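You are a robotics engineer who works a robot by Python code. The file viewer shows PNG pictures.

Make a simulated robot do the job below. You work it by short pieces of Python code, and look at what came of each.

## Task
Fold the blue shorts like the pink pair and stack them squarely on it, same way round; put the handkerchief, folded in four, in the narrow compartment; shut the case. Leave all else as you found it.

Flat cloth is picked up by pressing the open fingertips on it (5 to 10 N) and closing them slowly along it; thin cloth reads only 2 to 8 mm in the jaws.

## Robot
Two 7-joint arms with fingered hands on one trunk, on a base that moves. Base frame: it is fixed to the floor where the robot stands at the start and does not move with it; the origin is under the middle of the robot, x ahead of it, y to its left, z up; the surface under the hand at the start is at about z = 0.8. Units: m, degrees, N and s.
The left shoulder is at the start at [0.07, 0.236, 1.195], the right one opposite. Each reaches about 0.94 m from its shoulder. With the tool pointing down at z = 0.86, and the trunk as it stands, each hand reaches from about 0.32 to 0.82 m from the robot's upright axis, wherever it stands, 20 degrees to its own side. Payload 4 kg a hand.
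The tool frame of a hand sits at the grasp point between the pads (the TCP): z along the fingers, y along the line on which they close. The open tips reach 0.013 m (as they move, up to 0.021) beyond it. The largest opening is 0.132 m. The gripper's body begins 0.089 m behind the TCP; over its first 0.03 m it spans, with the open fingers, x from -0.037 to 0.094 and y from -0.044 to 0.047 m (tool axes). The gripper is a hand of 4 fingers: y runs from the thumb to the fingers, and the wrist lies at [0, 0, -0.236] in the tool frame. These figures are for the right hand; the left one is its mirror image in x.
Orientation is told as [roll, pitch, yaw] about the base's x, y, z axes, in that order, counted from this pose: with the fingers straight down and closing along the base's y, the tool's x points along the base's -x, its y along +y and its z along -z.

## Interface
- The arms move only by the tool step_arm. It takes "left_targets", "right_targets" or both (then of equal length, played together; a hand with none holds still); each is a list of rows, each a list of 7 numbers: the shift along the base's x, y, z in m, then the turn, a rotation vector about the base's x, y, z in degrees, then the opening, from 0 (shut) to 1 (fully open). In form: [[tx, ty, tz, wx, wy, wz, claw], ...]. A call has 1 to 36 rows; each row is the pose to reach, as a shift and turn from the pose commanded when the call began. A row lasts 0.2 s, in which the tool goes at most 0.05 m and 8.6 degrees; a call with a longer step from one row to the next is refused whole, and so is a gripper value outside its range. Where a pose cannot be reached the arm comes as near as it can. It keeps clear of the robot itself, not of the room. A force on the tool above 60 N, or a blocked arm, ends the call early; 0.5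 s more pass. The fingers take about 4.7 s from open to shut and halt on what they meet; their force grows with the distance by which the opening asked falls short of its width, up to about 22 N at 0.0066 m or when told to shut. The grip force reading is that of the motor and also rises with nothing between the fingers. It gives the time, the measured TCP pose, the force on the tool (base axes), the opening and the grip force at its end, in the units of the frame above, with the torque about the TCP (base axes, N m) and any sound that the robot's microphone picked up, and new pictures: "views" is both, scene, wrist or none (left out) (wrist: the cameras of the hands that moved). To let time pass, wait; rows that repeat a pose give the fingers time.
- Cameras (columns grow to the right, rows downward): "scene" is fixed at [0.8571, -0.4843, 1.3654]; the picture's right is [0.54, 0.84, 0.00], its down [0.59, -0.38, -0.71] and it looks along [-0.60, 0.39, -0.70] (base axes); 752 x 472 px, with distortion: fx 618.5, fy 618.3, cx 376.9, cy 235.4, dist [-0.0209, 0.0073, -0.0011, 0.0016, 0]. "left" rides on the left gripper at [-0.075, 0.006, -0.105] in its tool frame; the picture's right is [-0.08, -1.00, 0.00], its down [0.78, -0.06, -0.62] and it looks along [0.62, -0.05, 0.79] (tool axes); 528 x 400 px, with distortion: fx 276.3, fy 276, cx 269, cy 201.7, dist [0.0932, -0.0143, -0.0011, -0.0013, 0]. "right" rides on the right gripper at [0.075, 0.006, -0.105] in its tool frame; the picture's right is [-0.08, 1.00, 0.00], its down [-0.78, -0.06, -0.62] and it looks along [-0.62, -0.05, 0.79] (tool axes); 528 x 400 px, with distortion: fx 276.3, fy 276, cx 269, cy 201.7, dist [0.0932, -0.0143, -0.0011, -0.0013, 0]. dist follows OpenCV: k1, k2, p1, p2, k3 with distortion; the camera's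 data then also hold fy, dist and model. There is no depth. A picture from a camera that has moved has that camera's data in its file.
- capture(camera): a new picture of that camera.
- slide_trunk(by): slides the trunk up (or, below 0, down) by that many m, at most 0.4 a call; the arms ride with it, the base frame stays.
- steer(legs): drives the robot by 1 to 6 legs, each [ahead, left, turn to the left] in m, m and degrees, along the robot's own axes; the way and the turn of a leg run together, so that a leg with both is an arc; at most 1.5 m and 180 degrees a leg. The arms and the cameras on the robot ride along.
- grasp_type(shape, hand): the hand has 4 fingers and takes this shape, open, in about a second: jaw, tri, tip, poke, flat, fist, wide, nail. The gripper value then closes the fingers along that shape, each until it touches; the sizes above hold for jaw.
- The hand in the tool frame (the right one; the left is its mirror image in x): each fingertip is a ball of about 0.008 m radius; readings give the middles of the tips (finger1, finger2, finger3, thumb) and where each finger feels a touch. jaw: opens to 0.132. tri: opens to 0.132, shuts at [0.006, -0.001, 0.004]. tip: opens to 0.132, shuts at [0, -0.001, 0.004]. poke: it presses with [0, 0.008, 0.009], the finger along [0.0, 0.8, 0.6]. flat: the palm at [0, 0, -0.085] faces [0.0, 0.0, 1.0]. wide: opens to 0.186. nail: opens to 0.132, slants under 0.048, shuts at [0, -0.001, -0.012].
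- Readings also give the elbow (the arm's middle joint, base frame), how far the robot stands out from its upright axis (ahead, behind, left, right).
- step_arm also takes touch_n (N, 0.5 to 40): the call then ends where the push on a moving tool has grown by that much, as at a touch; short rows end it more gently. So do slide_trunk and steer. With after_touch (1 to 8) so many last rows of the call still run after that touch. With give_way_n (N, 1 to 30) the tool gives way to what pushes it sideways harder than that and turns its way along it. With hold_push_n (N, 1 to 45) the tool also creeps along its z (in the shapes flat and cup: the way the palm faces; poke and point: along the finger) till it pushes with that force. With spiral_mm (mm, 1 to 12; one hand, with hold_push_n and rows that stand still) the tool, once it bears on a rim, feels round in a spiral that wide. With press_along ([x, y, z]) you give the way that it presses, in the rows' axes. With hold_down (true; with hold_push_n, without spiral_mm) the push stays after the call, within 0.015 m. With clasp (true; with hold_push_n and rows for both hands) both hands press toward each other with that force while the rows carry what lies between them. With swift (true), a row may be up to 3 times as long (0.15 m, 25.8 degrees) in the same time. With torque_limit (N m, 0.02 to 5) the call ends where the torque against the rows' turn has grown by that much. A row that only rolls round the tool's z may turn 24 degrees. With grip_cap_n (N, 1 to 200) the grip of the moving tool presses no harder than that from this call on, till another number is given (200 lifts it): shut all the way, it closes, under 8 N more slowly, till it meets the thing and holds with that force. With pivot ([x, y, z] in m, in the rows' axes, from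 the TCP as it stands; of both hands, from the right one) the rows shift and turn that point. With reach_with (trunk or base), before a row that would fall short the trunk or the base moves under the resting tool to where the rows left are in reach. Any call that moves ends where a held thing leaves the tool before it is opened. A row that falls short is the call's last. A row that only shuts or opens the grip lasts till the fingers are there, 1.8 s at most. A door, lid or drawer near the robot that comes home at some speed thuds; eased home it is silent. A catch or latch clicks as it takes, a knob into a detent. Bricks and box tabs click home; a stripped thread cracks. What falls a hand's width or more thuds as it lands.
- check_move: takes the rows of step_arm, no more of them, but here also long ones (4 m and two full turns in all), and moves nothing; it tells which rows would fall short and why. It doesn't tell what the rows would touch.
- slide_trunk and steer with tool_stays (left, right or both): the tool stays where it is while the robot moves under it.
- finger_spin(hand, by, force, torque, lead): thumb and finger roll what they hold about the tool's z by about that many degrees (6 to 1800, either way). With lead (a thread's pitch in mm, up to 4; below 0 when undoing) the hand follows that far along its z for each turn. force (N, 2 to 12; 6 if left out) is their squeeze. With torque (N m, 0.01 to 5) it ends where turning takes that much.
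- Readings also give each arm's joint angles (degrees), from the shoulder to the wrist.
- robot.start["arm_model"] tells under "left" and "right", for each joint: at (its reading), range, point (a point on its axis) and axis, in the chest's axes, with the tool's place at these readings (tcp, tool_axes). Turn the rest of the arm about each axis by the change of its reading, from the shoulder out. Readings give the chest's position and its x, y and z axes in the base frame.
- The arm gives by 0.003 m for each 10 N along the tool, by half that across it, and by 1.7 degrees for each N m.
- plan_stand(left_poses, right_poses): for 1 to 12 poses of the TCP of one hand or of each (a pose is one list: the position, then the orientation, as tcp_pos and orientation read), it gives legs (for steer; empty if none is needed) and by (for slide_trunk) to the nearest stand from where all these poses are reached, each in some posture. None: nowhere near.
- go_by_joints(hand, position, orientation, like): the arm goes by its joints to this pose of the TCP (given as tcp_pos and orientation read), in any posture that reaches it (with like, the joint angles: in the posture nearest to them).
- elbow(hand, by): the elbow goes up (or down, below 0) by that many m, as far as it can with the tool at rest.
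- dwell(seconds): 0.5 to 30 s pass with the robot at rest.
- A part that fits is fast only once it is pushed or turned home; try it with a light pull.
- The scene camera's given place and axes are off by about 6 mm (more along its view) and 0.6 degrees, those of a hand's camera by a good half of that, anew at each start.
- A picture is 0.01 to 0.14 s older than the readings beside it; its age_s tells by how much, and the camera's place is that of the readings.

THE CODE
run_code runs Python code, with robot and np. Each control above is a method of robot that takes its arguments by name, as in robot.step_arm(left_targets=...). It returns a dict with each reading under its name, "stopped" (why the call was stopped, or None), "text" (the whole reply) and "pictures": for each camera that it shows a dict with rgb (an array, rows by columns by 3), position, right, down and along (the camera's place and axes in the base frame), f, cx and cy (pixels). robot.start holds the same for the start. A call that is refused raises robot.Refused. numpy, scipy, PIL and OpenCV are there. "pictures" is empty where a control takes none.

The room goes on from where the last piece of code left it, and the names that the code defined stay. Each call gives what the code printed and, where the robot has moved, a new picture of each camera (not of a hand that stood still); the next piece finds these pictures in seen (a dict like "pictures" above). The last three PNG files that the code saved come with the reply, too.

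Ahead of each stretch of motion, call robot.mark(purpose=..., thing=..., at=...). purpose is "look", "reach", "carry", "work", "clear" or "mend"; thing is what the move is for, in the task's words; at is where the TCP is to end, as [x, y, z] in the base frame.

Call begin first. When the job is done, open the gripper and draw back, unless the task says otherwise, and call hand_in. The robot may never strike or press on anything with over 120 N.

Request:
begin()

```text
The code runs in /workdir/runs/start0.
time: 0.0
left_tcp_pos: [0.4875, -0.0026, 0.9593]
left_orientation: [-0.2, 0.1, 0.4]
left_force: [0.0, 0.0, 0.0]
left_torque: [0.0, 0.0, 0.0]
left_finger_gap: 0.132
left_grasp_force: 0.1
left_shape: jaw
left_fingertips: [[-0.0231, 0.0736, 0.0049], [0.0002, 0.0746, 0.0054], [0.0226, 0.0746, 0.0049], [-0.0003, -0.0762, 0.0042]]
left_joint angles: [115.9, 9.8, -108.6, 99.4, -71.8, 22.8, -90.4]
left_elbow: [0.387, 0.265, 1.3368]
right_tcp_pos: [0.4038, -0.3951, 0.983]
right_orientation: [-0.3, -0.2, -0.2]
right_force: [0.0, 0.0, 0.0]
right_torque: [0.0, 0.0, 0.0]
right_finger_gap: 0.132
right_grasp_force: 0.1
right_shape: jaw
right_fingertips: [[0.024, 0.0739, 0.0059], [0.0001, 0.0738, 0.0056], [-0.0227, 0.0744, 0.005], [-0.0002, -0.0746, 0.0037]]
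right_joint angles: [-13.9, 126.6, 11.4, 125.9, -63.6, 24.3, 50.3]
right_elbow: [0.151, -0.5111, 1.3931]
trunk travel left (down, up): [-0.674, 0.266]
robot x, y, heading: [0.0001, -0.0002, 0.0]
stands out: [0.59, 0.29, 0.32, 0.6]
chest position: [0.0036, -0.0018, 1.1944]
chest axes: [[1.0, 0.0, -0.0031], [0.0, 1.0, 0.0015], [0.0031, -0.0015, 1.0]]
at 0 s; pictures: scene, right, left
```

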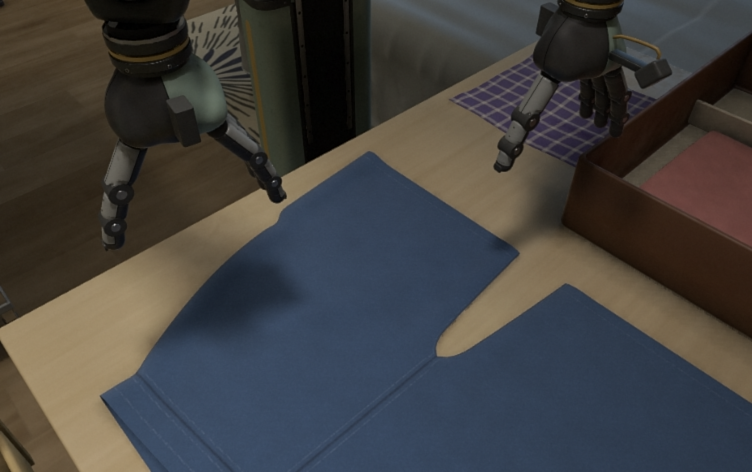

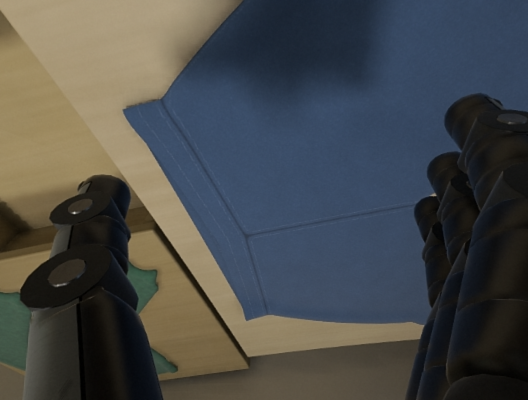

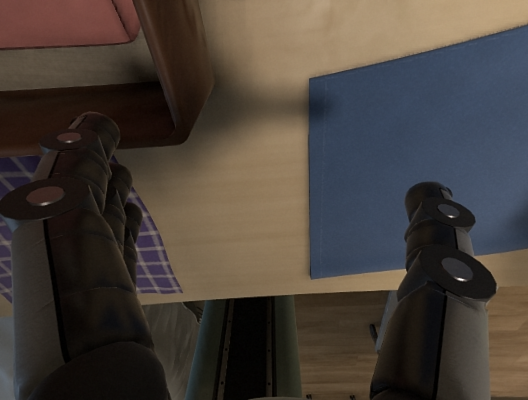

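```python
import numpy as np, cv2, json, os
from PIL import Image
s=robot.start
for k,v in s.items():
    if k not in ('pictures','text'): print(k, v)
for c,p in s['pictures'].items():
    print(c,{k:(v if k!='rgb' else v.shape) for k,v in p.items()})
print(os.listdir('.'))
print([m for m in dir(robot) if not m.startswith('_')])
```

```text
stopped None
time 0.0
left_tcp_pos [0.4875, -0.0026, 0.9593]
left_orientation [-0.2, 0.1, 0.4]
left_force [0.0, 0.0, 0.0]
left_torque [0.0, 0.0, 0.0]
left_finger_gap 0.132
left_grasp_force 0.1
left_shape jaw
left_fingertips [[-0.0231, 0.0736, 0.0049], [0.0002, 0.0746, 0.0054], [0.0226, 0.0746, 0.0049], [-0.0003, -0.0762, 0.0042]]
left_joint angles [115.9, 9.8, -108.6, 99.4, -71.8, 22.8, -90.4]
left_elbow [0.387, 0.265, 1.3368]
right_tcp_pos [0.4038, -0.3951, 0.983]
right_orientation [-0.3, -0.2, -0.2]
right_force [0.0, 0.0, 0.0]
right_torque [0.0, 0.0, 0.0]
right_finger_gap 0.132
right_grasp_force 0.1
right_shape jaw
right_fingertips [[0.024, 0.0739, 0.0059], [0.0001, 0.0738, 0.0056], [-0.0227, 0.0744, 0.005], [-0.0002, -0.0746, 0.0037]]
right_joint angles [-13.9, 126.6, 11.4, 125.9, -63.6, 24.3, 50.3]
right_elbow [0.151, -0.5111, 1.3931]
trunk travel left (down, up) [-0.674, 0.266]
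robot x, y, heading [0.0001, -0.0002, 0.0]
stands out [0.59, 0.29, 0.32, 0.6]
chest position [0.0036, -0.0018, 1.1944]
chest axes [[1.0, 0.0, -0.0031], [0.0, 1.0, 0.0015], [0.0031, -0.0015, 1.0]]
arm_model {'left': {'at': [115.86, 9.78, -108.61, 99.36, -71.77, 22.83, -90.43], 'range': [[-66.0, 170.0], [-23.0, 147.0], [-147.0, 147.0], [2.0, 144.0], [-84.0, 84.0], [-115.0, 115.0], [-172.0, 172.0]], 'point': [[0.0663, 0.164, 0.0002], [0.0663, 0.2373, 0.0001], [0.1585, 0.2551, 0.0452], [0.3828, 0.2672, 0.1436], [0.45, 0.0017, 0.0768], [0.4808, 0.0017, 0.0046], [0.481, 0.0014, -0.0504]], 'axis': [[0.0, -1.0, 0.0015], [-0.439, 0.0013, 0.8985], [-0.8855, -0.1705, -0.4323], [0.3673, 0.3132, -0.8758], [-0.92, -0.0163, -0.3916], [-0.0151, 0.9999, -0.006], [-0.0041, 0.0059, 1.0]], 'slides': [False, False, False, False, False, False, False], 'tcp': [0.4817, 0.0003, -0.2317], 'tool_axes': [[-1.0, -0.0077, -0.004], [-0.0077, 1.0, -0.006], [0.0041, -0.0059, -1.0]]}, 'right': {'at': [-13.87, 126.55, 11.37, 125.89, -63.55, 24.29, 50.26], 'range': [[-66.0, 170.0], [-23.0, 147.0], [-147.0, 147.0], [2.0, 144.0], [-84.0, 84.0], [-115.0, 115.0], [-172.0, 172.0]], 'point': [[0.0663, -0.1605, 0.0007], [0.0663, -0.2337, 0.0008], [0.081, -0.3174, 0.0613], [0.1463, -0.5088, 0.1998], [0.3697, -0.3686, 0.1001], [0.3952, -0.39, 0.029], [0.3958, -0.3904, -0.026]], 'axis': [[0.0, -1.0, 0.0015], [-0.9716, 0.0004, 0.2367], [0.141, -0.8024, 0.5799], [-0.0051, 0.5851, 0.8109], [0.6946, -0.5813, 0.4238], [0.6418, 0.7668, 0.0], [0.0106, -0.0089, -0.9999]], 'slides': [False, False, False, False, False, False, False], 'tcp': [0.3977, -0.3921, -0.2073], 'tool_axes': [[-0.9999, 0.0033, -0.0106], [0.0034, 1.0, -0.0089], [0.0106, -0.0089, -0.9999]]}}
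scene {'position': array([ 0.8571, -0.4843,  1.3654]), 'right': array([0.5395, 0.842 , 0.    ]), 'down': array([ 0.5888, -0.3773, -0.7148]), 'along': array([-0.6018,  0.3856, -0.6993]), 'f': 618.5, 'cx': 376.9, 'cy': 235.4, 'fy': 618.3, 'dist': array([-0.0209,  0.0073, -0.0011,  0.0016,  0.    ]), 'model': 'radial', 'age_s': 0.106, 'rgb': (472, 752, 3)}
right {'position': array([ 0.3281, -0.3878,  1.088 ]), 'right': array([ 0.0823,  0.9966, -0.0055]), 'down': array([ 0.7813, -0.061 ,  0.6212]), 'along': array([ 0.6187, -0.0554, -0.7837]), 'f': 276.3, 'cx': 269.0, 'cy': 201.7, 'fy': 276.0, 'dist': array([ 0.0932, -0.0143, -0.0011, -0.0013,  0.    ]), 'model': 'radial', 'age_s': 0.035, 'rgb': (400, 528, 3)}
left {'position': array([0.562 , 0.0037, 1.0632]), 'right': array([ 0.0836, -0.9965,  0.0033]), 'down': array([-0.7839, -0.0638,  0.6177]), 'along': array([-0.6153, -0.0542, -0.7865]), 'f': 276.3, 'cx': 269.0, 'cy': 201.7, 'fy': 276.0, 'dist': array([ 0.0932, -0.0143, -0.0011, -0.0013,  0.    ]), 'model': 'radial', 'age_s': 0.045, 'rgb': (400, 528, 3)}
['now.json', '.link', '.new', '.mark', '.shown', 'printed.txt', 'pics']
['Refused', 'start']
at 0 s; pictures: none, as the robot has not moved
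```

```python
from scipy.spatial.transform import Rotation as Rot
def K(p): return np.array([[p['f'],0,p['cx']],[0,p['fy'],p['cy']],[0,0,1.]])
def ray(p,uv):
    n=cv2.undistortPoints(np.array([[uv]],float),K(p),np.array(p['dist'],float))[0,0]
    d=np.array(p['along'])+n[0]*np.array(p['right'])+n[1]*np.array(p['down'])
    return d/np.linalg.norm(d)
def onz(p,uv,z):
    d=ray(p,uv); o=np.array(p['position']); return o+d*(z-o[2])/d[2]
def proj(p,X):
    X=np.atleast_2d(np.array(X,float))-np.array(p['position'])
    R=np.array([p['right'],p['down'],p['along']])
    C=X@R.T
    uv,_=cv2.projectPoints(C,np.zeros(3),np.zeros(3),K(p),np.array(p['dist'],float))
    return uv[:,0,:]
def tri(*obs):
    A=np.zeros((3,3));b=np.zeros(3)
    for p,uv in obs:
        d=ray(p,uv);M=np.eye(3)-np.outer(d,d);A+=M;b+=M@np.array(p['position'])
    X=np.linalg.solve(A,b)
    return X,[np.round(np.linalg.norm(proj(p,X)[0]-uv),1) for p,uv in obs]
def big(p,name,s=2,box=None,gain=1.0,gamma=1.0):
    im=p['rgb'] if isinstance(p,dict) else p
    if box: im=im[box[1]:box[3],box[0]:box[2]]
    im=cv2.resize(im,None,fx=s,fy=s,interpolation=cv2.INTER_CUBIC)
    im=(np.clip((im/255.*gain),0,1)**gamma*255).astype(np.uint8)
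    Image.fromarray(im).save(name)
def ortho(p,z,xr,yr,res=0.001,grid=0.05,gamma=0.75):
    # top view: up = +x, left = +y
    xs=np.arange(xr[1],xr[0],-res); ys=np.arange(yr[1],yr[0],-res)
    X,Y=np.meshgrid(xs,ys,indexing='ij')
    P=np.stack([X,Y,np.full_like(X,z)],-1).reshape(-1,3)
    C=(P-np.array(p['position']))@np.array([p['right'],p['down'],p['along']]).T
    x=C[:,0]/C[:,2];y=C[:,1]/C[:,2];r2=x*x+y*y
    k1,k2,p1,p2,k3=p['dist']
    f=1+k1*r2+k2*r2*r2
    u=(x*f+2*p1*x*y+p2*(r2+2*x*x))*p['f']+p['cx']; v=(y*f+p1*(r2+2*y*y)+2*p2*x*y)*p['fy']+p['cy']
    bad=(C[:,2]<=0.01)|(r2>2.2); u[bad]=-10
    im=cv2.remap(p['rgb'],u.reshape(X.shape).astype(np.float32),v.reshape(X.shape).astype(np.float32),cv2.INTER_CUBIC)
    im=((im/255.)**gamma*255).astype(np.uint8)
    if grid:
        ov=im.copy()
        for gx in np.arange(np.ceil(xr[0]/grid)*grid,xr[1],grid):
            r=int(round((xr[1]-gx)/res)); cv2.line(ov,(0,r),(im.shape[1],r),(255,255,255),1)
        for gy in np.arange(np.ceil(yr[0]/grid)*grid,yr[1],grid):
            c=int(round((yr[1]-gy)/res)); cv2.line(ov,(c,0),(c,im.shape[0]),(255,255,255),1)
        im=cv2.addWeighted(ov,0.25,im,0.75,0)
        for gx in np.arange(np.ceil(xr[0]/grid)*grid,xr[1],grid):
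            r=int(round((xr[1]-gx)/res)); cv2.putText(im,'%.2f'%gx,(2,r-2),0,0.38,(255,255,0),1)
        for gy in np.arange(np.ceil(yr[0]/grid)*grid,yr[1],grid):
            c=int(round((yr[1]-gy)/res)); cv2.putText(im,'%.2f'%gy,(c+2,12),0,0.38,(255,255,0),1)
    return im
def save(im,n): Image.fromarray(im).save(n)
P0=s['pictures']
big(P0['scene'],'a.png',2,gamma=0.75);big(P0['left'],'b.png',2.5,gamma=0.75);big(P0['right'],'c.png',2.5,gamma=0.75)
print(tri((P0['scene'],(518,254)),(P0['left'],(309,78))))
print(tri((P0['scene'],(371,151)),(P0['left'],(310,279))))
print(tri((P0['scene'],(100,396)),(P0['right'],(123,109))))
print(tri((P0['scene'],(451,99)),(P0['left'],(183,293))))
```

```text
(array([ 0.49598332, -0.0388305 ,  0.7986171 ]), [np.float64(1.0), np.float64(1.5)])
(array([ 0.22092334, -0.08713487,  0.80818757]), [np.float64(0.1), np.float64(0.1)])
(array([ 0.42091928, -0.54350521,  0.8062083 ]), [np.float64(0.5), np.float64(0.5)])
(array([0.16726594, 0.10485023, 0.8049928 ]), [np.float64(0.2), np.float64(0.2)])
at 0 s; pictures: a.png, b.png, c.png
```

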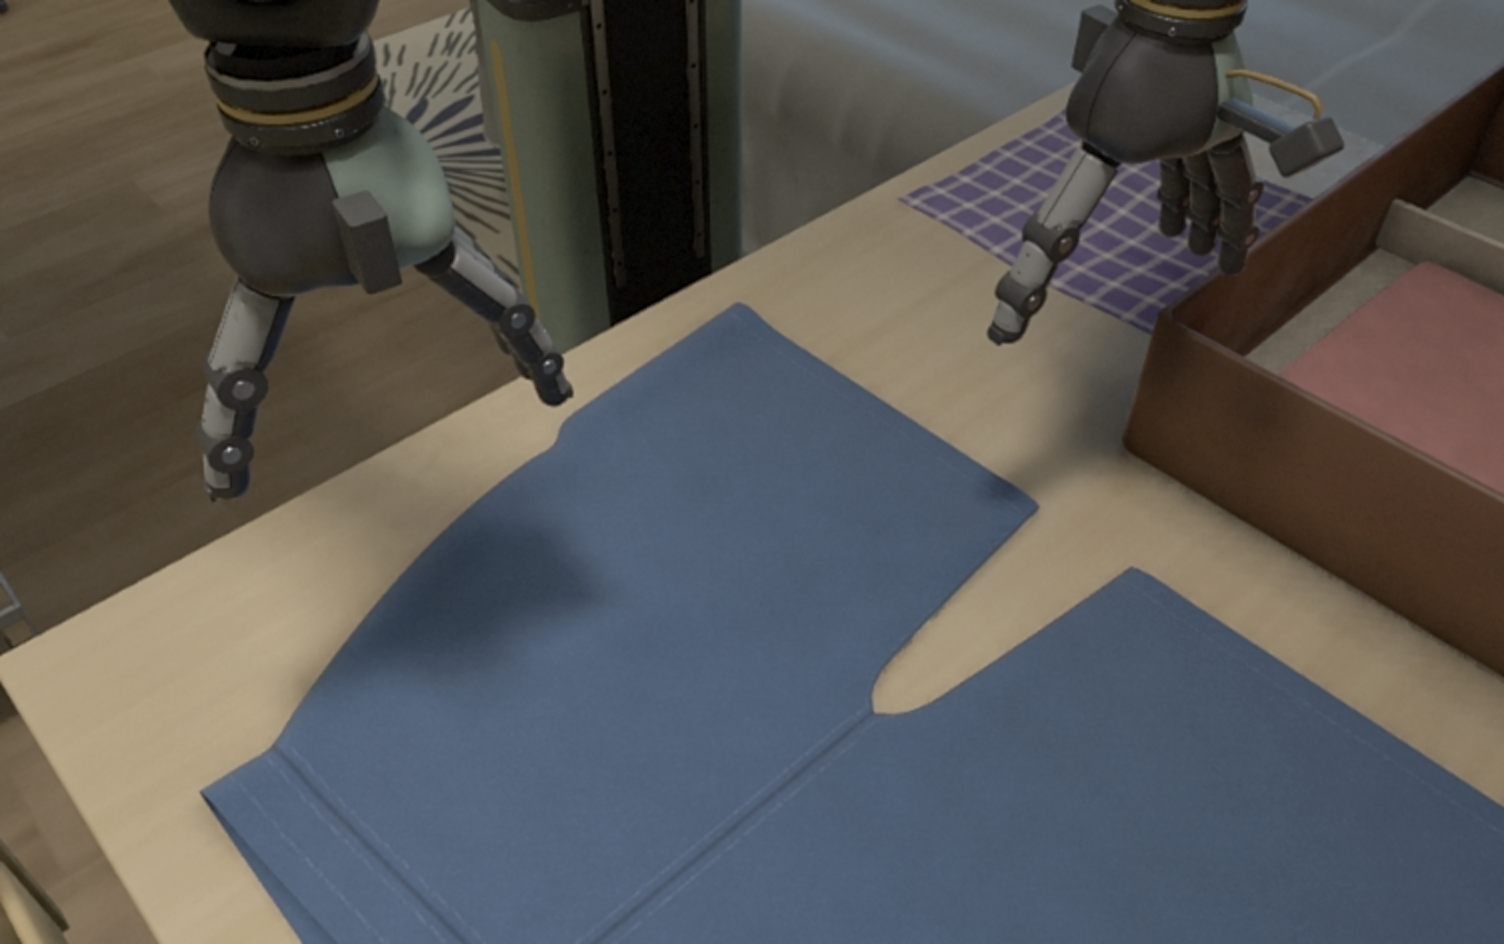

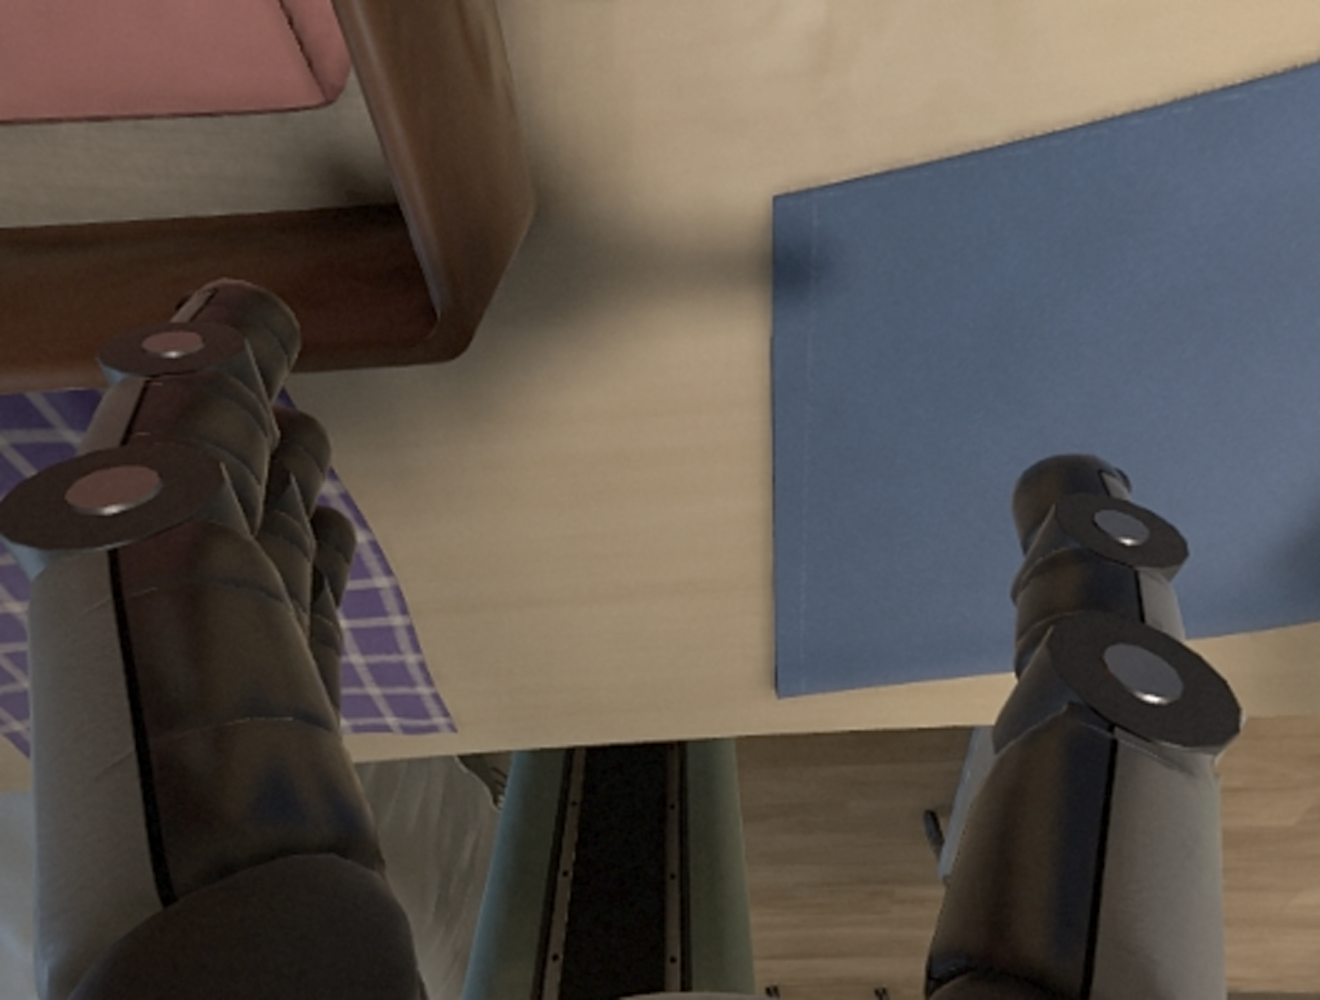

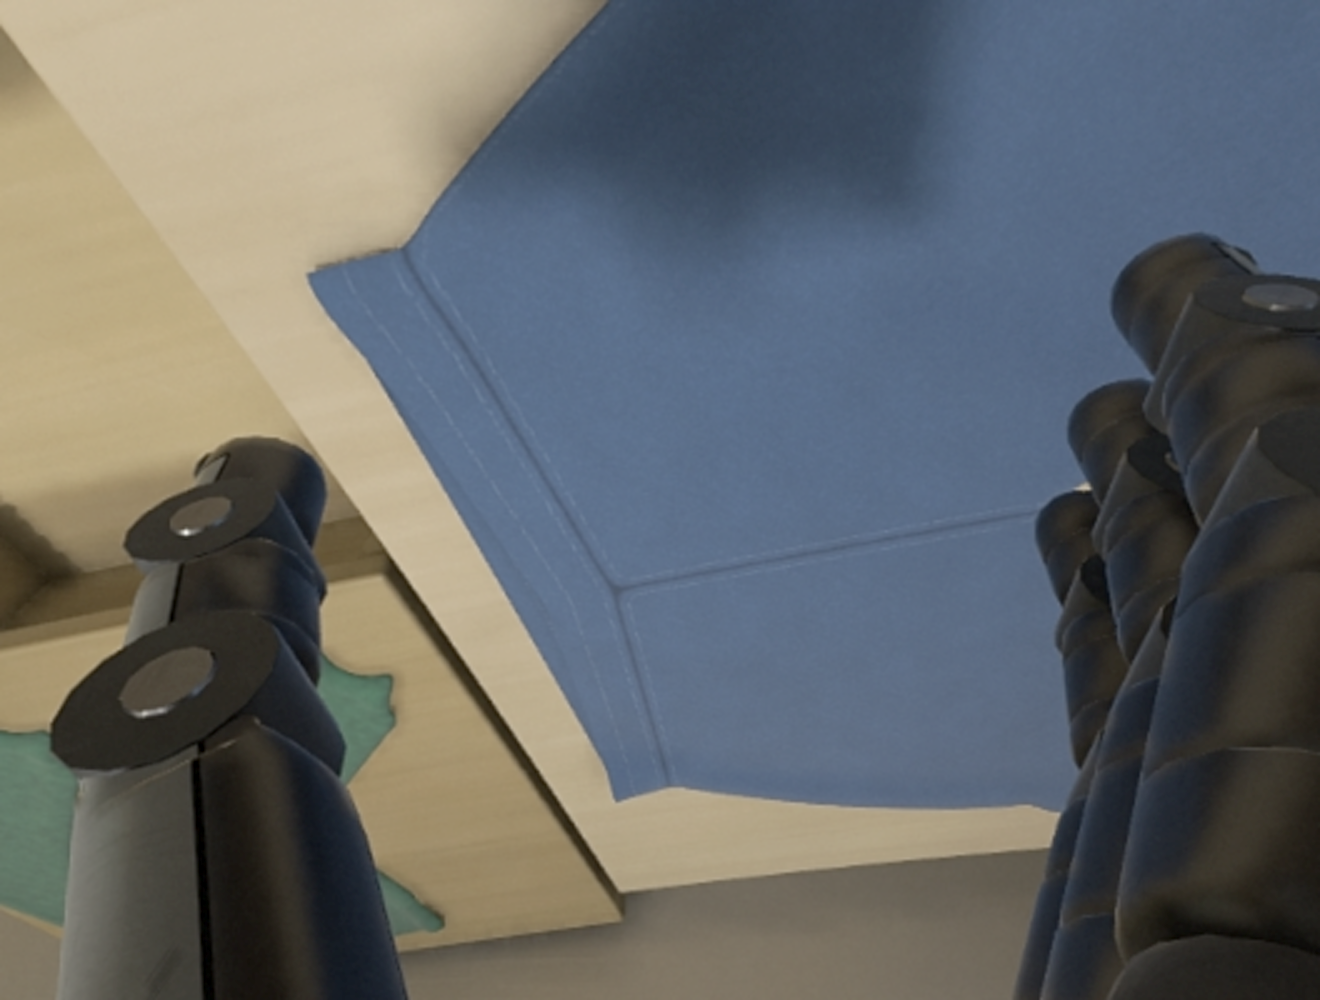

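```python
xr=(0.05,1.15);yr=(-0.75,0.6)
a=ortho(P0['scene'],0.803,xr,yr);save(a,'a.png')
b=ortho(P0['right'],0.803,xr,yr);save(b,'b.png')
c=ortho(P0['left'],0.803,xr,yr);save(c,'c.png')
```

```text
at 0 s; pictures: a.png, b.png, c.png
```

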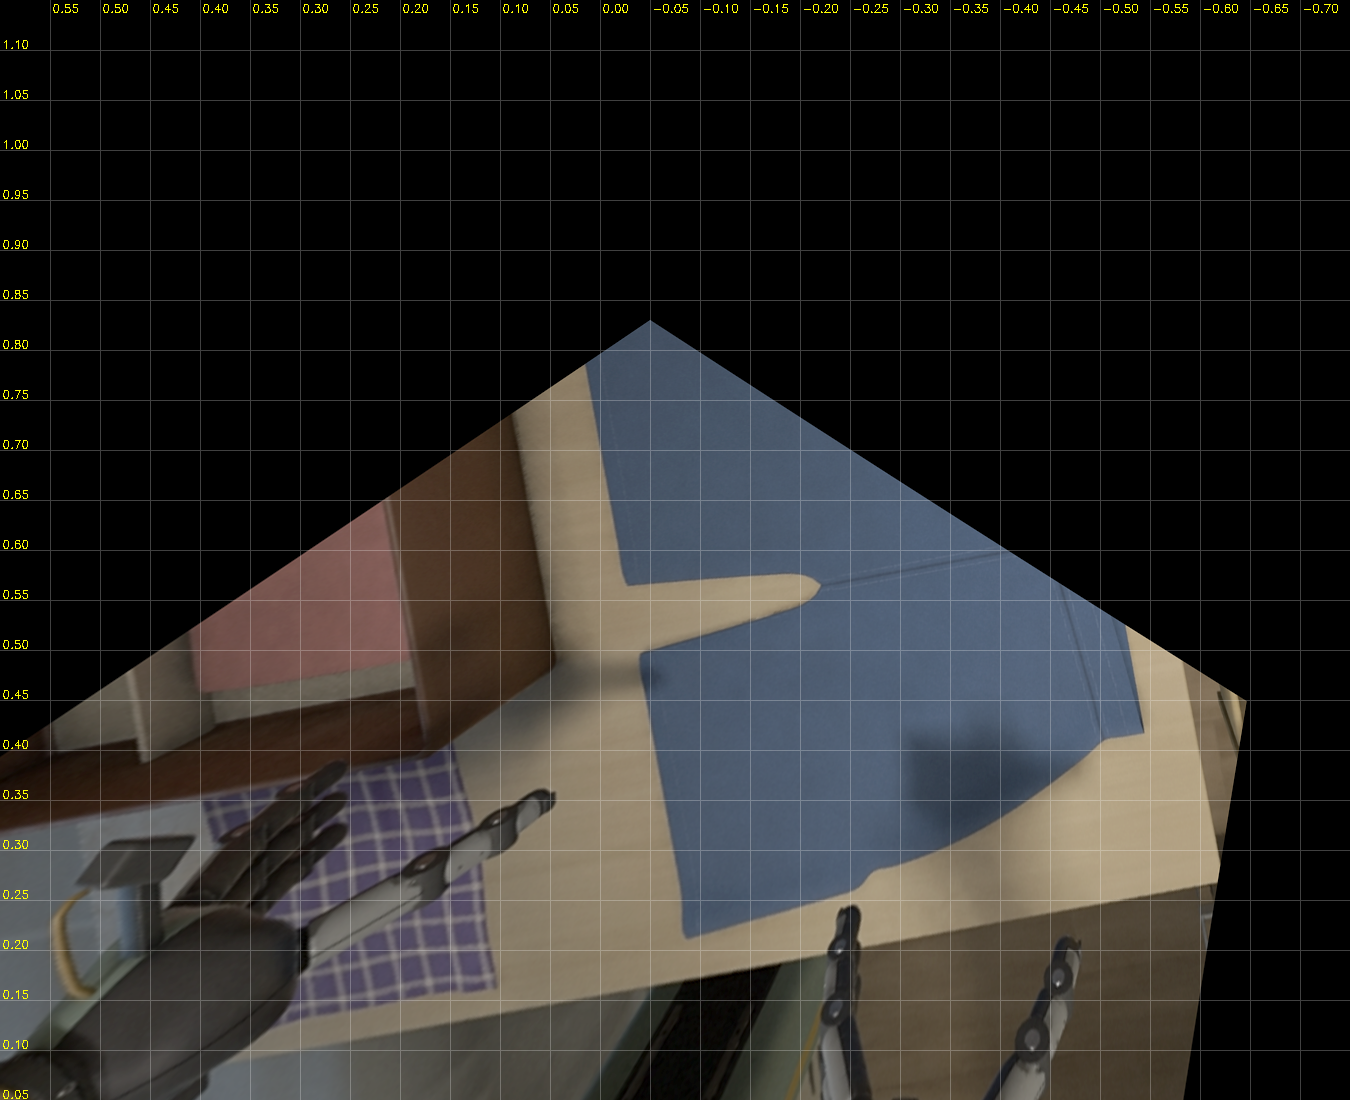

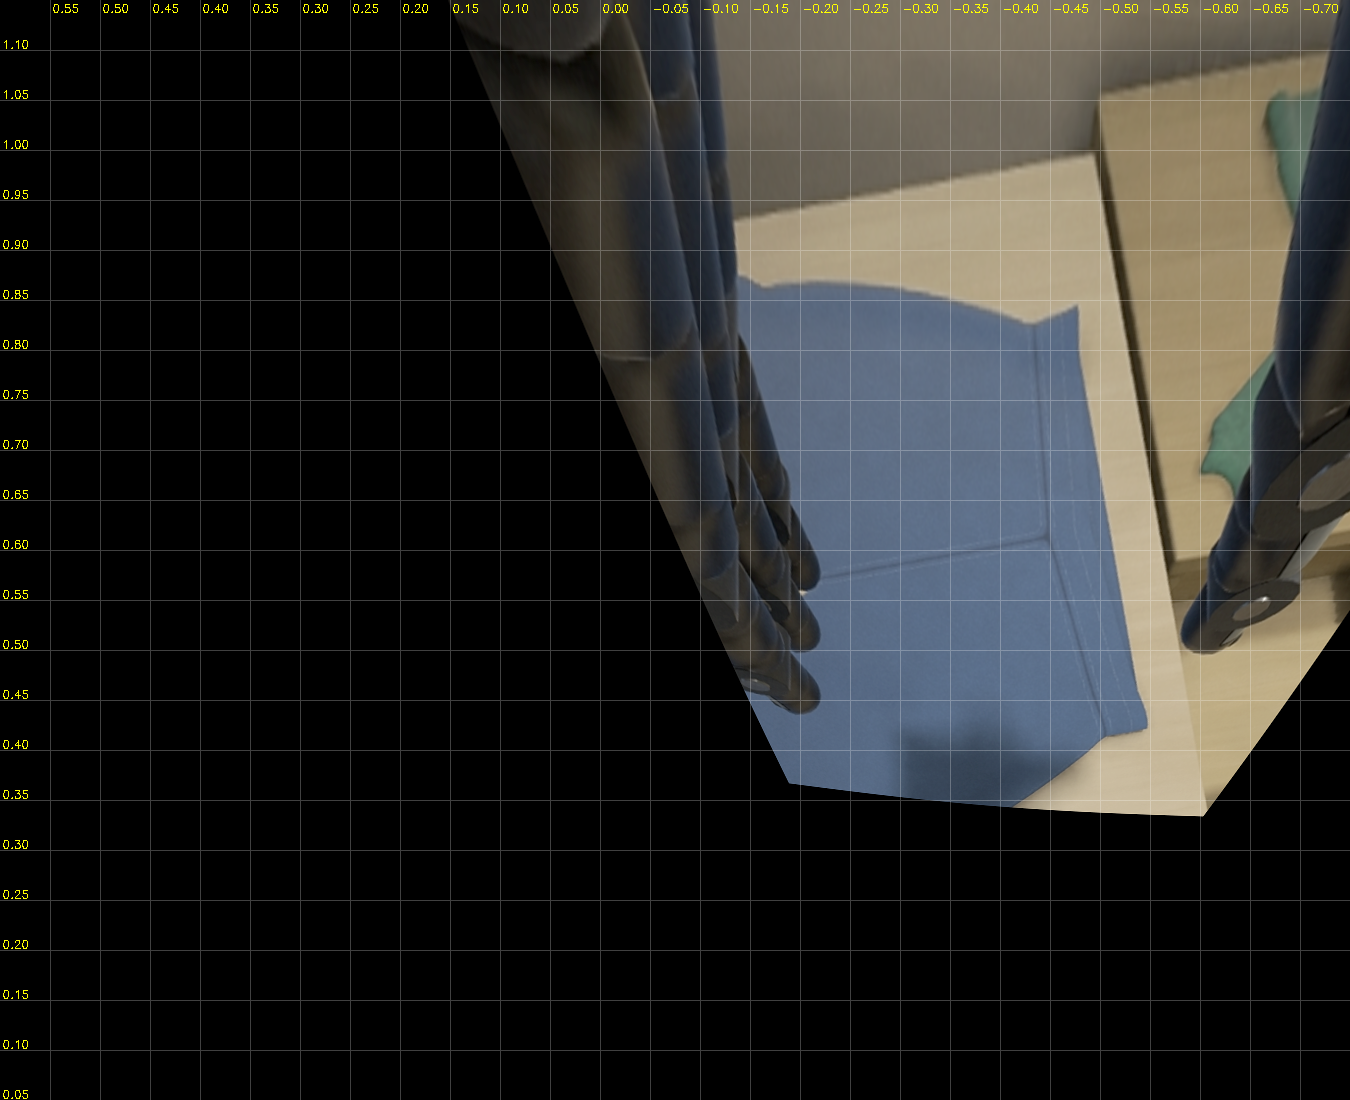

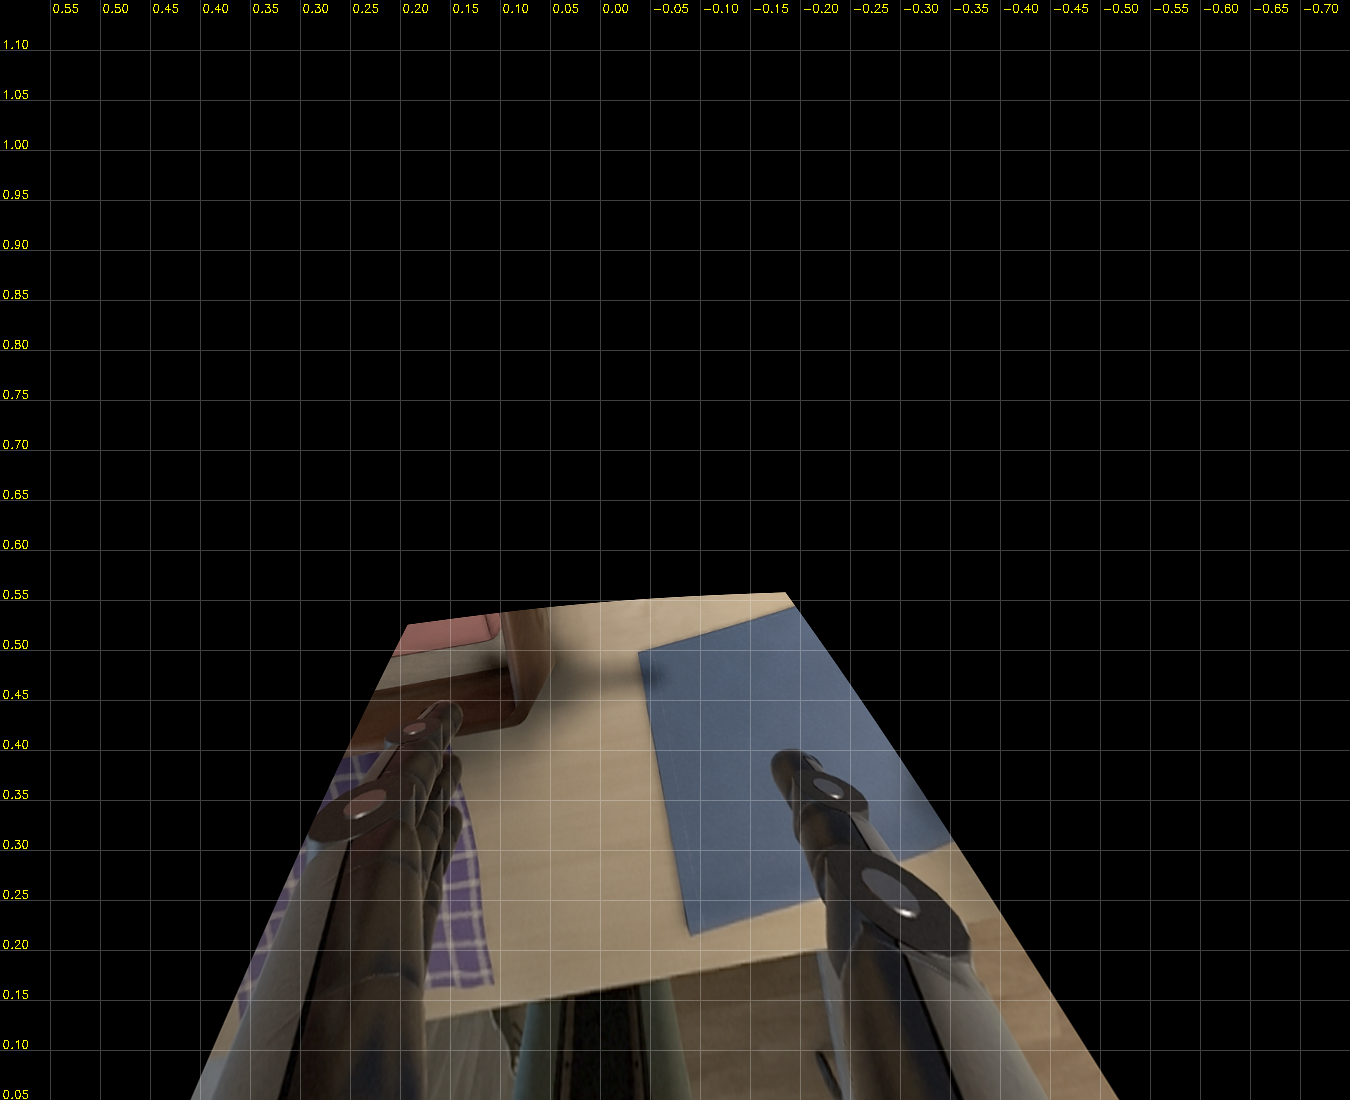

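```python
from scipy.interpolate import PchipInterpolator, CubicSpline
from scipy.spatial.transform import Slerp, RotationSpline
R0=np.diag([-1.,1,-1])
ST=dict(s)   # latest readings
LOG=[]
def upd(r):
    for k,v in r.items():
        if k not in('pictures','text'): ST[k]=v
    LOG.append(r); return r
def rpy(o): return Rot.from_euler('xyz',o,degrees=True)
def cur(h): return np.array(ST[h+'_tcp_pos'],float), rpy(ST[h+'_orientation'])
CLAW={'left':1.0,'right':1.0}
def show(r,extra=()):
    print('t',r.get('time'),'stopped:',r.get('stopped'))
    for h in('left','right'):
        print(h,*[ '%s=%s'%(k,r.get(h+'_'+k)) for k in('tcp_pos','orientation','force','finger_gap','grasp_force','joint angles','elbow')])
    print('base',r.get('robot x, y, heading'),'chest',r.get('chest position'))
    for k in r:
        if k not in s and k not in('pictures','text'): print(k,r[k])
def dense(h,wps,start=None,N=400):
    # wps: list of (pos, Rotation or None, claw or None); smooth path through them, param 0..len(wps)
    p,R=start[:2] if start else cur(h); c=start[2] if start else CLAW[h]
    Ps=[p];Rs=[R];Cs=[c]
    for w in wps:
        Ps.append(np.array(w[0],float) if w[0] is not None else Ps[-1]);Rs.append(w[1] if w[1] is not None else Rs[-1]);Cs.append(w[2] if w[2] is not None else Cs[-1])
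    t=np.arange(len(Ps));tt=np.linspace(0,len(Ps)-1,N)
    P=PchipInterpolator(t,np.array(Ps))(tt) if len(Ps)>2 else np.array(Ps[0])+tt[:,None]*(Ps[1]-Ps[0])
    RR=Slerp(t,Rot.concatenate(Rs))(tt);C=np.interp(tt,t,Cs)
    return P,RR,C
def mkrows(paths,step=0.04,deg=7.5,dclaw=0.045,ease=True,nmin=1,starts=None):
    # paths: {hand: (P,RR,C)} equally sampled; returns {hand_targets: rows}
    cost=0
    for h,(P,RR,C) in paths.items():
        cost=np.maximum(cost,np.maximum.reduce([np.linalg.norm(np.diff(P,axis=0),axis=1)/step,np.degrees((RR[1:]*RR[:-1].inv()).magnitude())/deg,np.abs(np.diff(C))/dclaw]))
    cs=np.r_[0,np.cumsum(cost+1e-9)];L=cs[-1]
    n=max(nmin,int(np.ceil(L+(1.0 if ease else 0))))
    w=np.ones(n)
    if ease and n>2: w[0]=0.55;w[-1]=0.45
    q=np.cumsum(w)/w.sum()*L
    idx=np.interp(q,cs,np.arange(len(cs)))
    out={}
    for h,(P,RR,C) in paths.items():
        p0,Rr0=(starts or {}).get(h,(P[0],RR[0]))
        ii=np.arange(len(P));sl=Slerp(ii,RR)(np.clip(idx,0,len(P)-1))
        pp=np.stack([np.interp(idx,ii,P[:,k]) for k in range(3)],1)
        out[h+'_targets']=np.c_[pp-p0,np.degrees((sl*Rr0.inv()).as_rotvec()),np.clip(np.interp(idx,ii,C),0,1)].round(5).tolist()
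    return out
def plan(left=None,right=None,**kw):
    paths={}
    if left: paths['left']=dense('left',left)
    if right: paths['right']=dense('right',right)
    return mkrows(paths,**kw)
def run(rows,views='none',**kw):
    r=robot.step_arm(**rows,views=views,**kw); upd(r)
    for h in('left','right'):
        if h+'_targets' in rows: CLAW[h]=rows[h+'_targets'][-1][6]
    return r
def chk(rows):
    r=robot.check_move(**rows); print(r['text']); return r
rows=plan(left=[([0.50,0.10,1.07],rpy([0,-25,5]),1),([0.53,0.25,1.12],rpy([0,-55,10]),1)])
print(len(rows['left_targets']));chk(rows)
```

```text
10
every row is in reach
left fingertips at the last pose, as now bent (base frame): [[0.533, 0.327, 1.137], [0.52, 0.325, 1.118], [0.507, 0.322, 1.099], [0.546, 0.177, 1.119]]
at 0 s; pictures: scene
```

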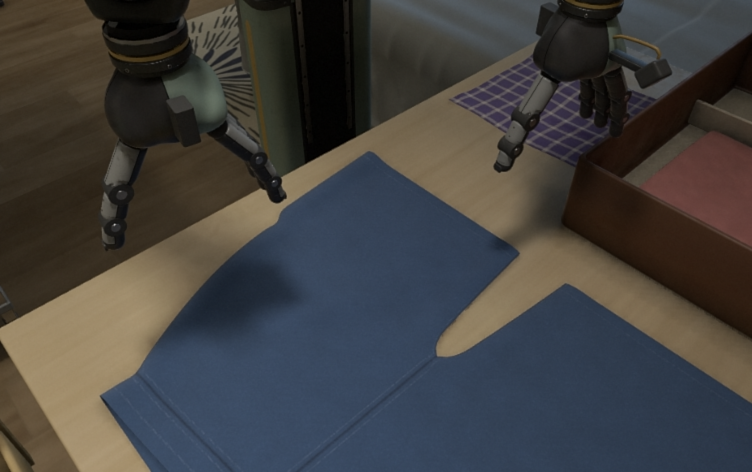

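```python
robot.mark(purpose='look',thing='pink pair in the case',at=[0.53,0.25,1.12])
r=run(rows,views='both');show(r)
P1=r['pictures']
big(P1['left'],'a.png',2.5,gamma=0.75)
save(ortho(P1['left'],0.82,(0.05,1.05),(-0.3,0.8)),'b.png')
```

```text
t 2.6 stopped: None
left tcp_pos=[0.5304, 0.2505, 1.1205] orientation=[0.1, -55.1, 9.7] force=[0.2, 0.7, -0.1] finger_gap=0.132 grasp_force=0.2 joint angles=[149.6, 44.4, -126.0, 144.1, -75.3, -23.0, -77.3] elbow=[0.2209, 0.46, 1.4151]
right tcp_pos=[0.4037, -0.3951, 0.9829] orientation=[-0.3, -0.2, -0.2] force=[0.2, 0.0, 0.1] finger_gap=0.132 grasp_force=0.1 joint angles=[-14.0, 126.5, 11.3, 125.6, -63.5, 24.4, 50.0] elbow=[0.151, -0.5111, 1.3931]
base [0.0001, -0.0002, 0.0] chest [0.0031, -0.001, 1.1946]
left joints allow a turn about the tool's z of [90.0, -250.0]
at 3 s; pictures: scene, left, a.png, b.png
```

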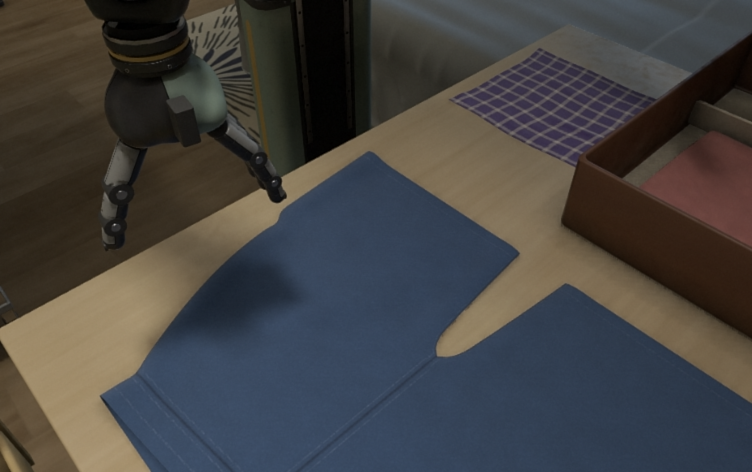

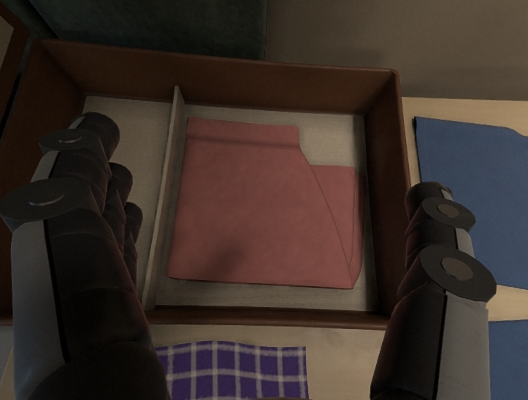

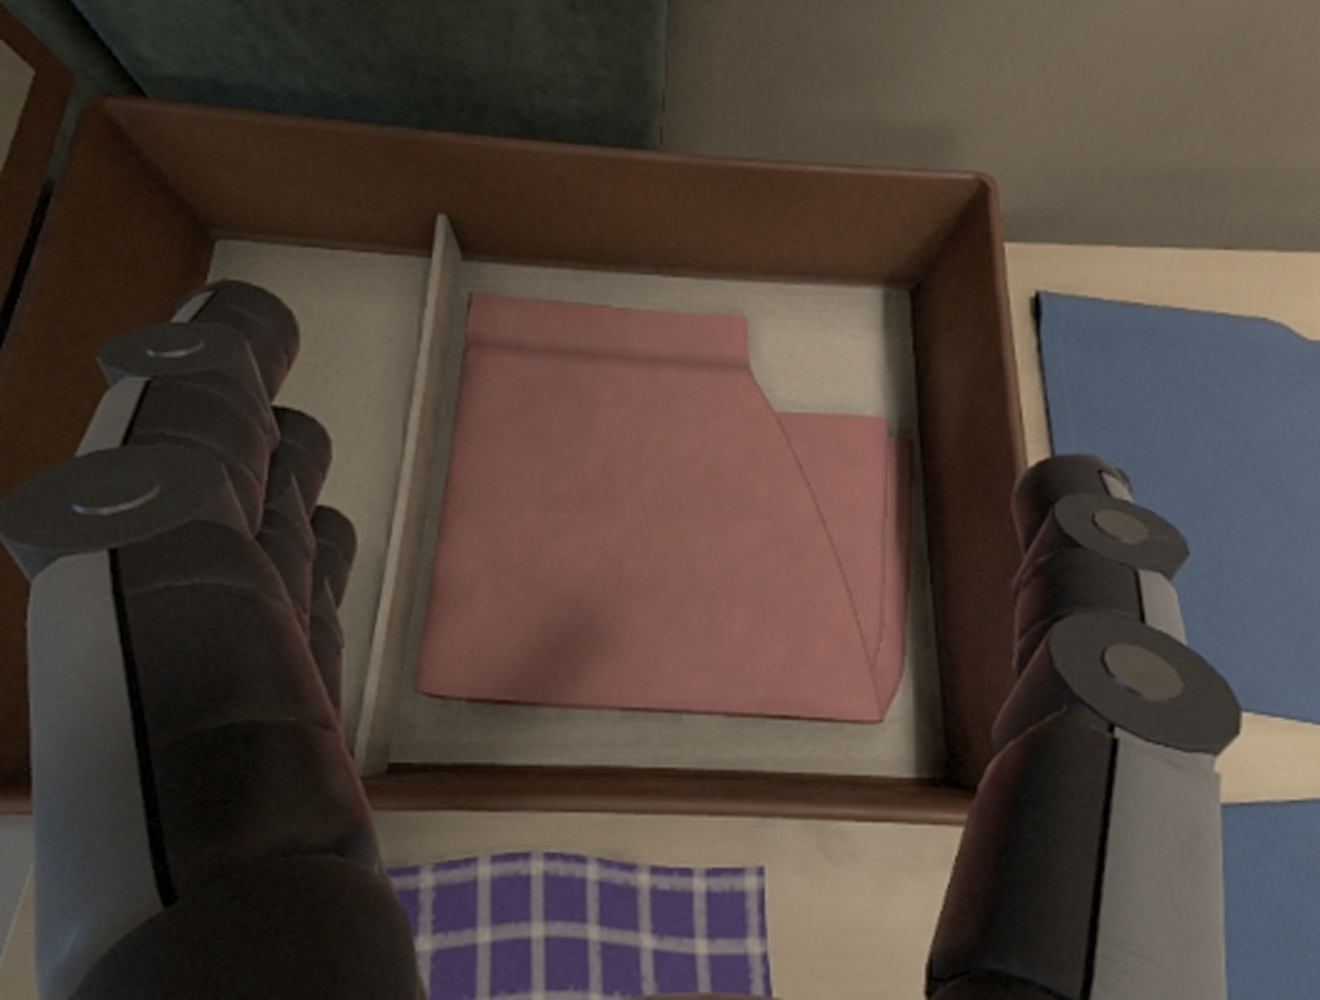

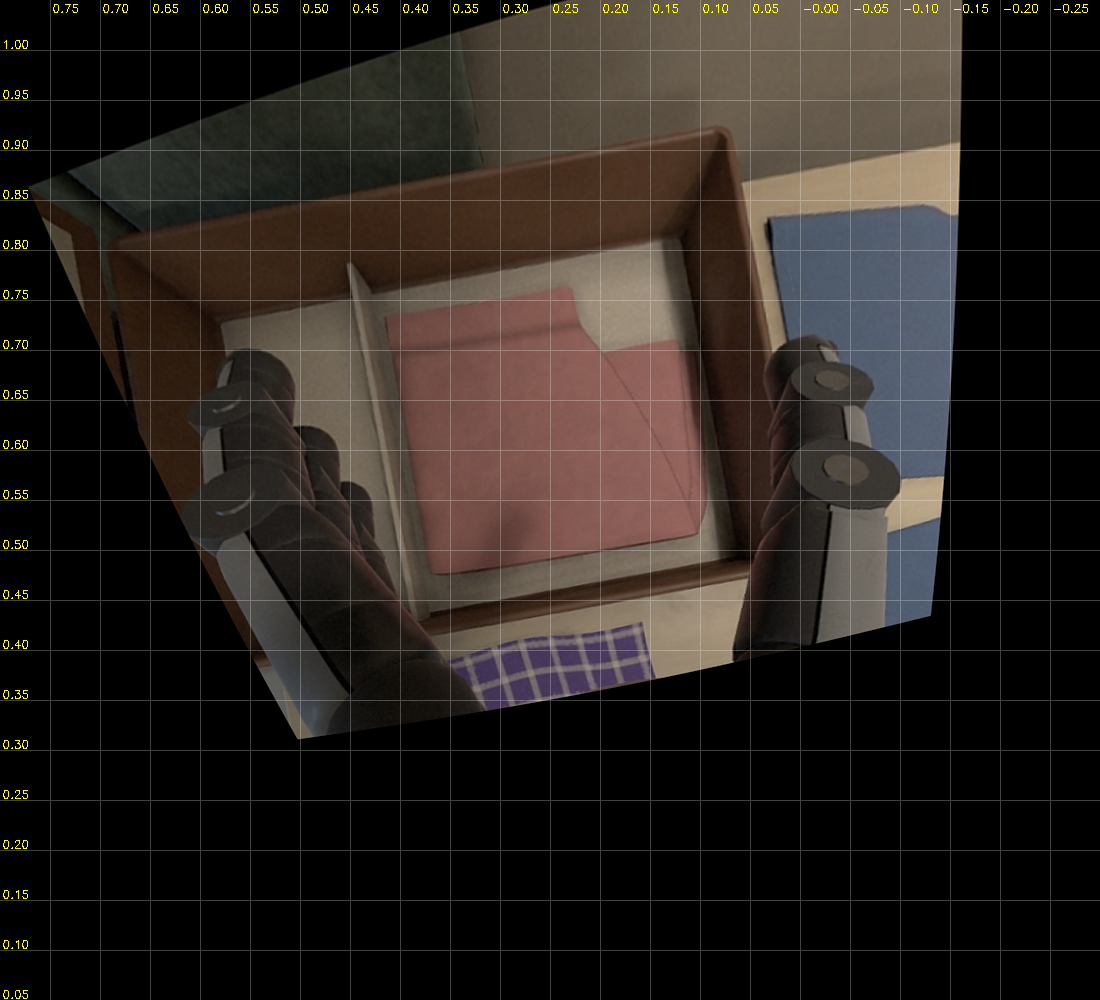

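```python
# table edge direction from the scene picture
e1=onz(P0['scene'],(0,328),0.803);e2=onz(P0['scene'],(535,44),0.803);print(e1,e2,np.degrees(np.arctan2(-(e2-e1)[0],(e2-e1)[1])))
TH=10.2
U=np.array([np.cos(np.radians(TH)),np.sin(np.radians(TH)),0]);V=np.array([-U[1],U[0],0]);Z=np.array([0,0,1.])
def W(u,v,z): return u*U+v*V+z*Z
def T(X): X=np.array(X,float);return np.array([X@U,X@V,X[2]])
def inT(p):
    q=dict(p)
    for k in('position','right','down','along'): q[k]=T(p[k])
    return q
def orthoT(p,z,ur,vr,**kw): return ortho(inT(p),z,ur,vr,**kw)
save(orthoT(P1['left'],0.82,(0.40,0.90),(-0.15,0.55),res=0.0005),'a.png')
big(P1['left'],'b.png',6,box=(150,100,390,310),gain=1.5,gamma=0.9)
big(P1['scene'],'c.png',4,box=(440,0,752,300),gain=1.4,gamma=0.8)
```

```text
[ 0.26888274 -0.61673528  0.803     ] [0.09636917 0.36074775 0.803     ] 10.008921386466167
at 3 s; pictures: a.png, b.png, c.png
```

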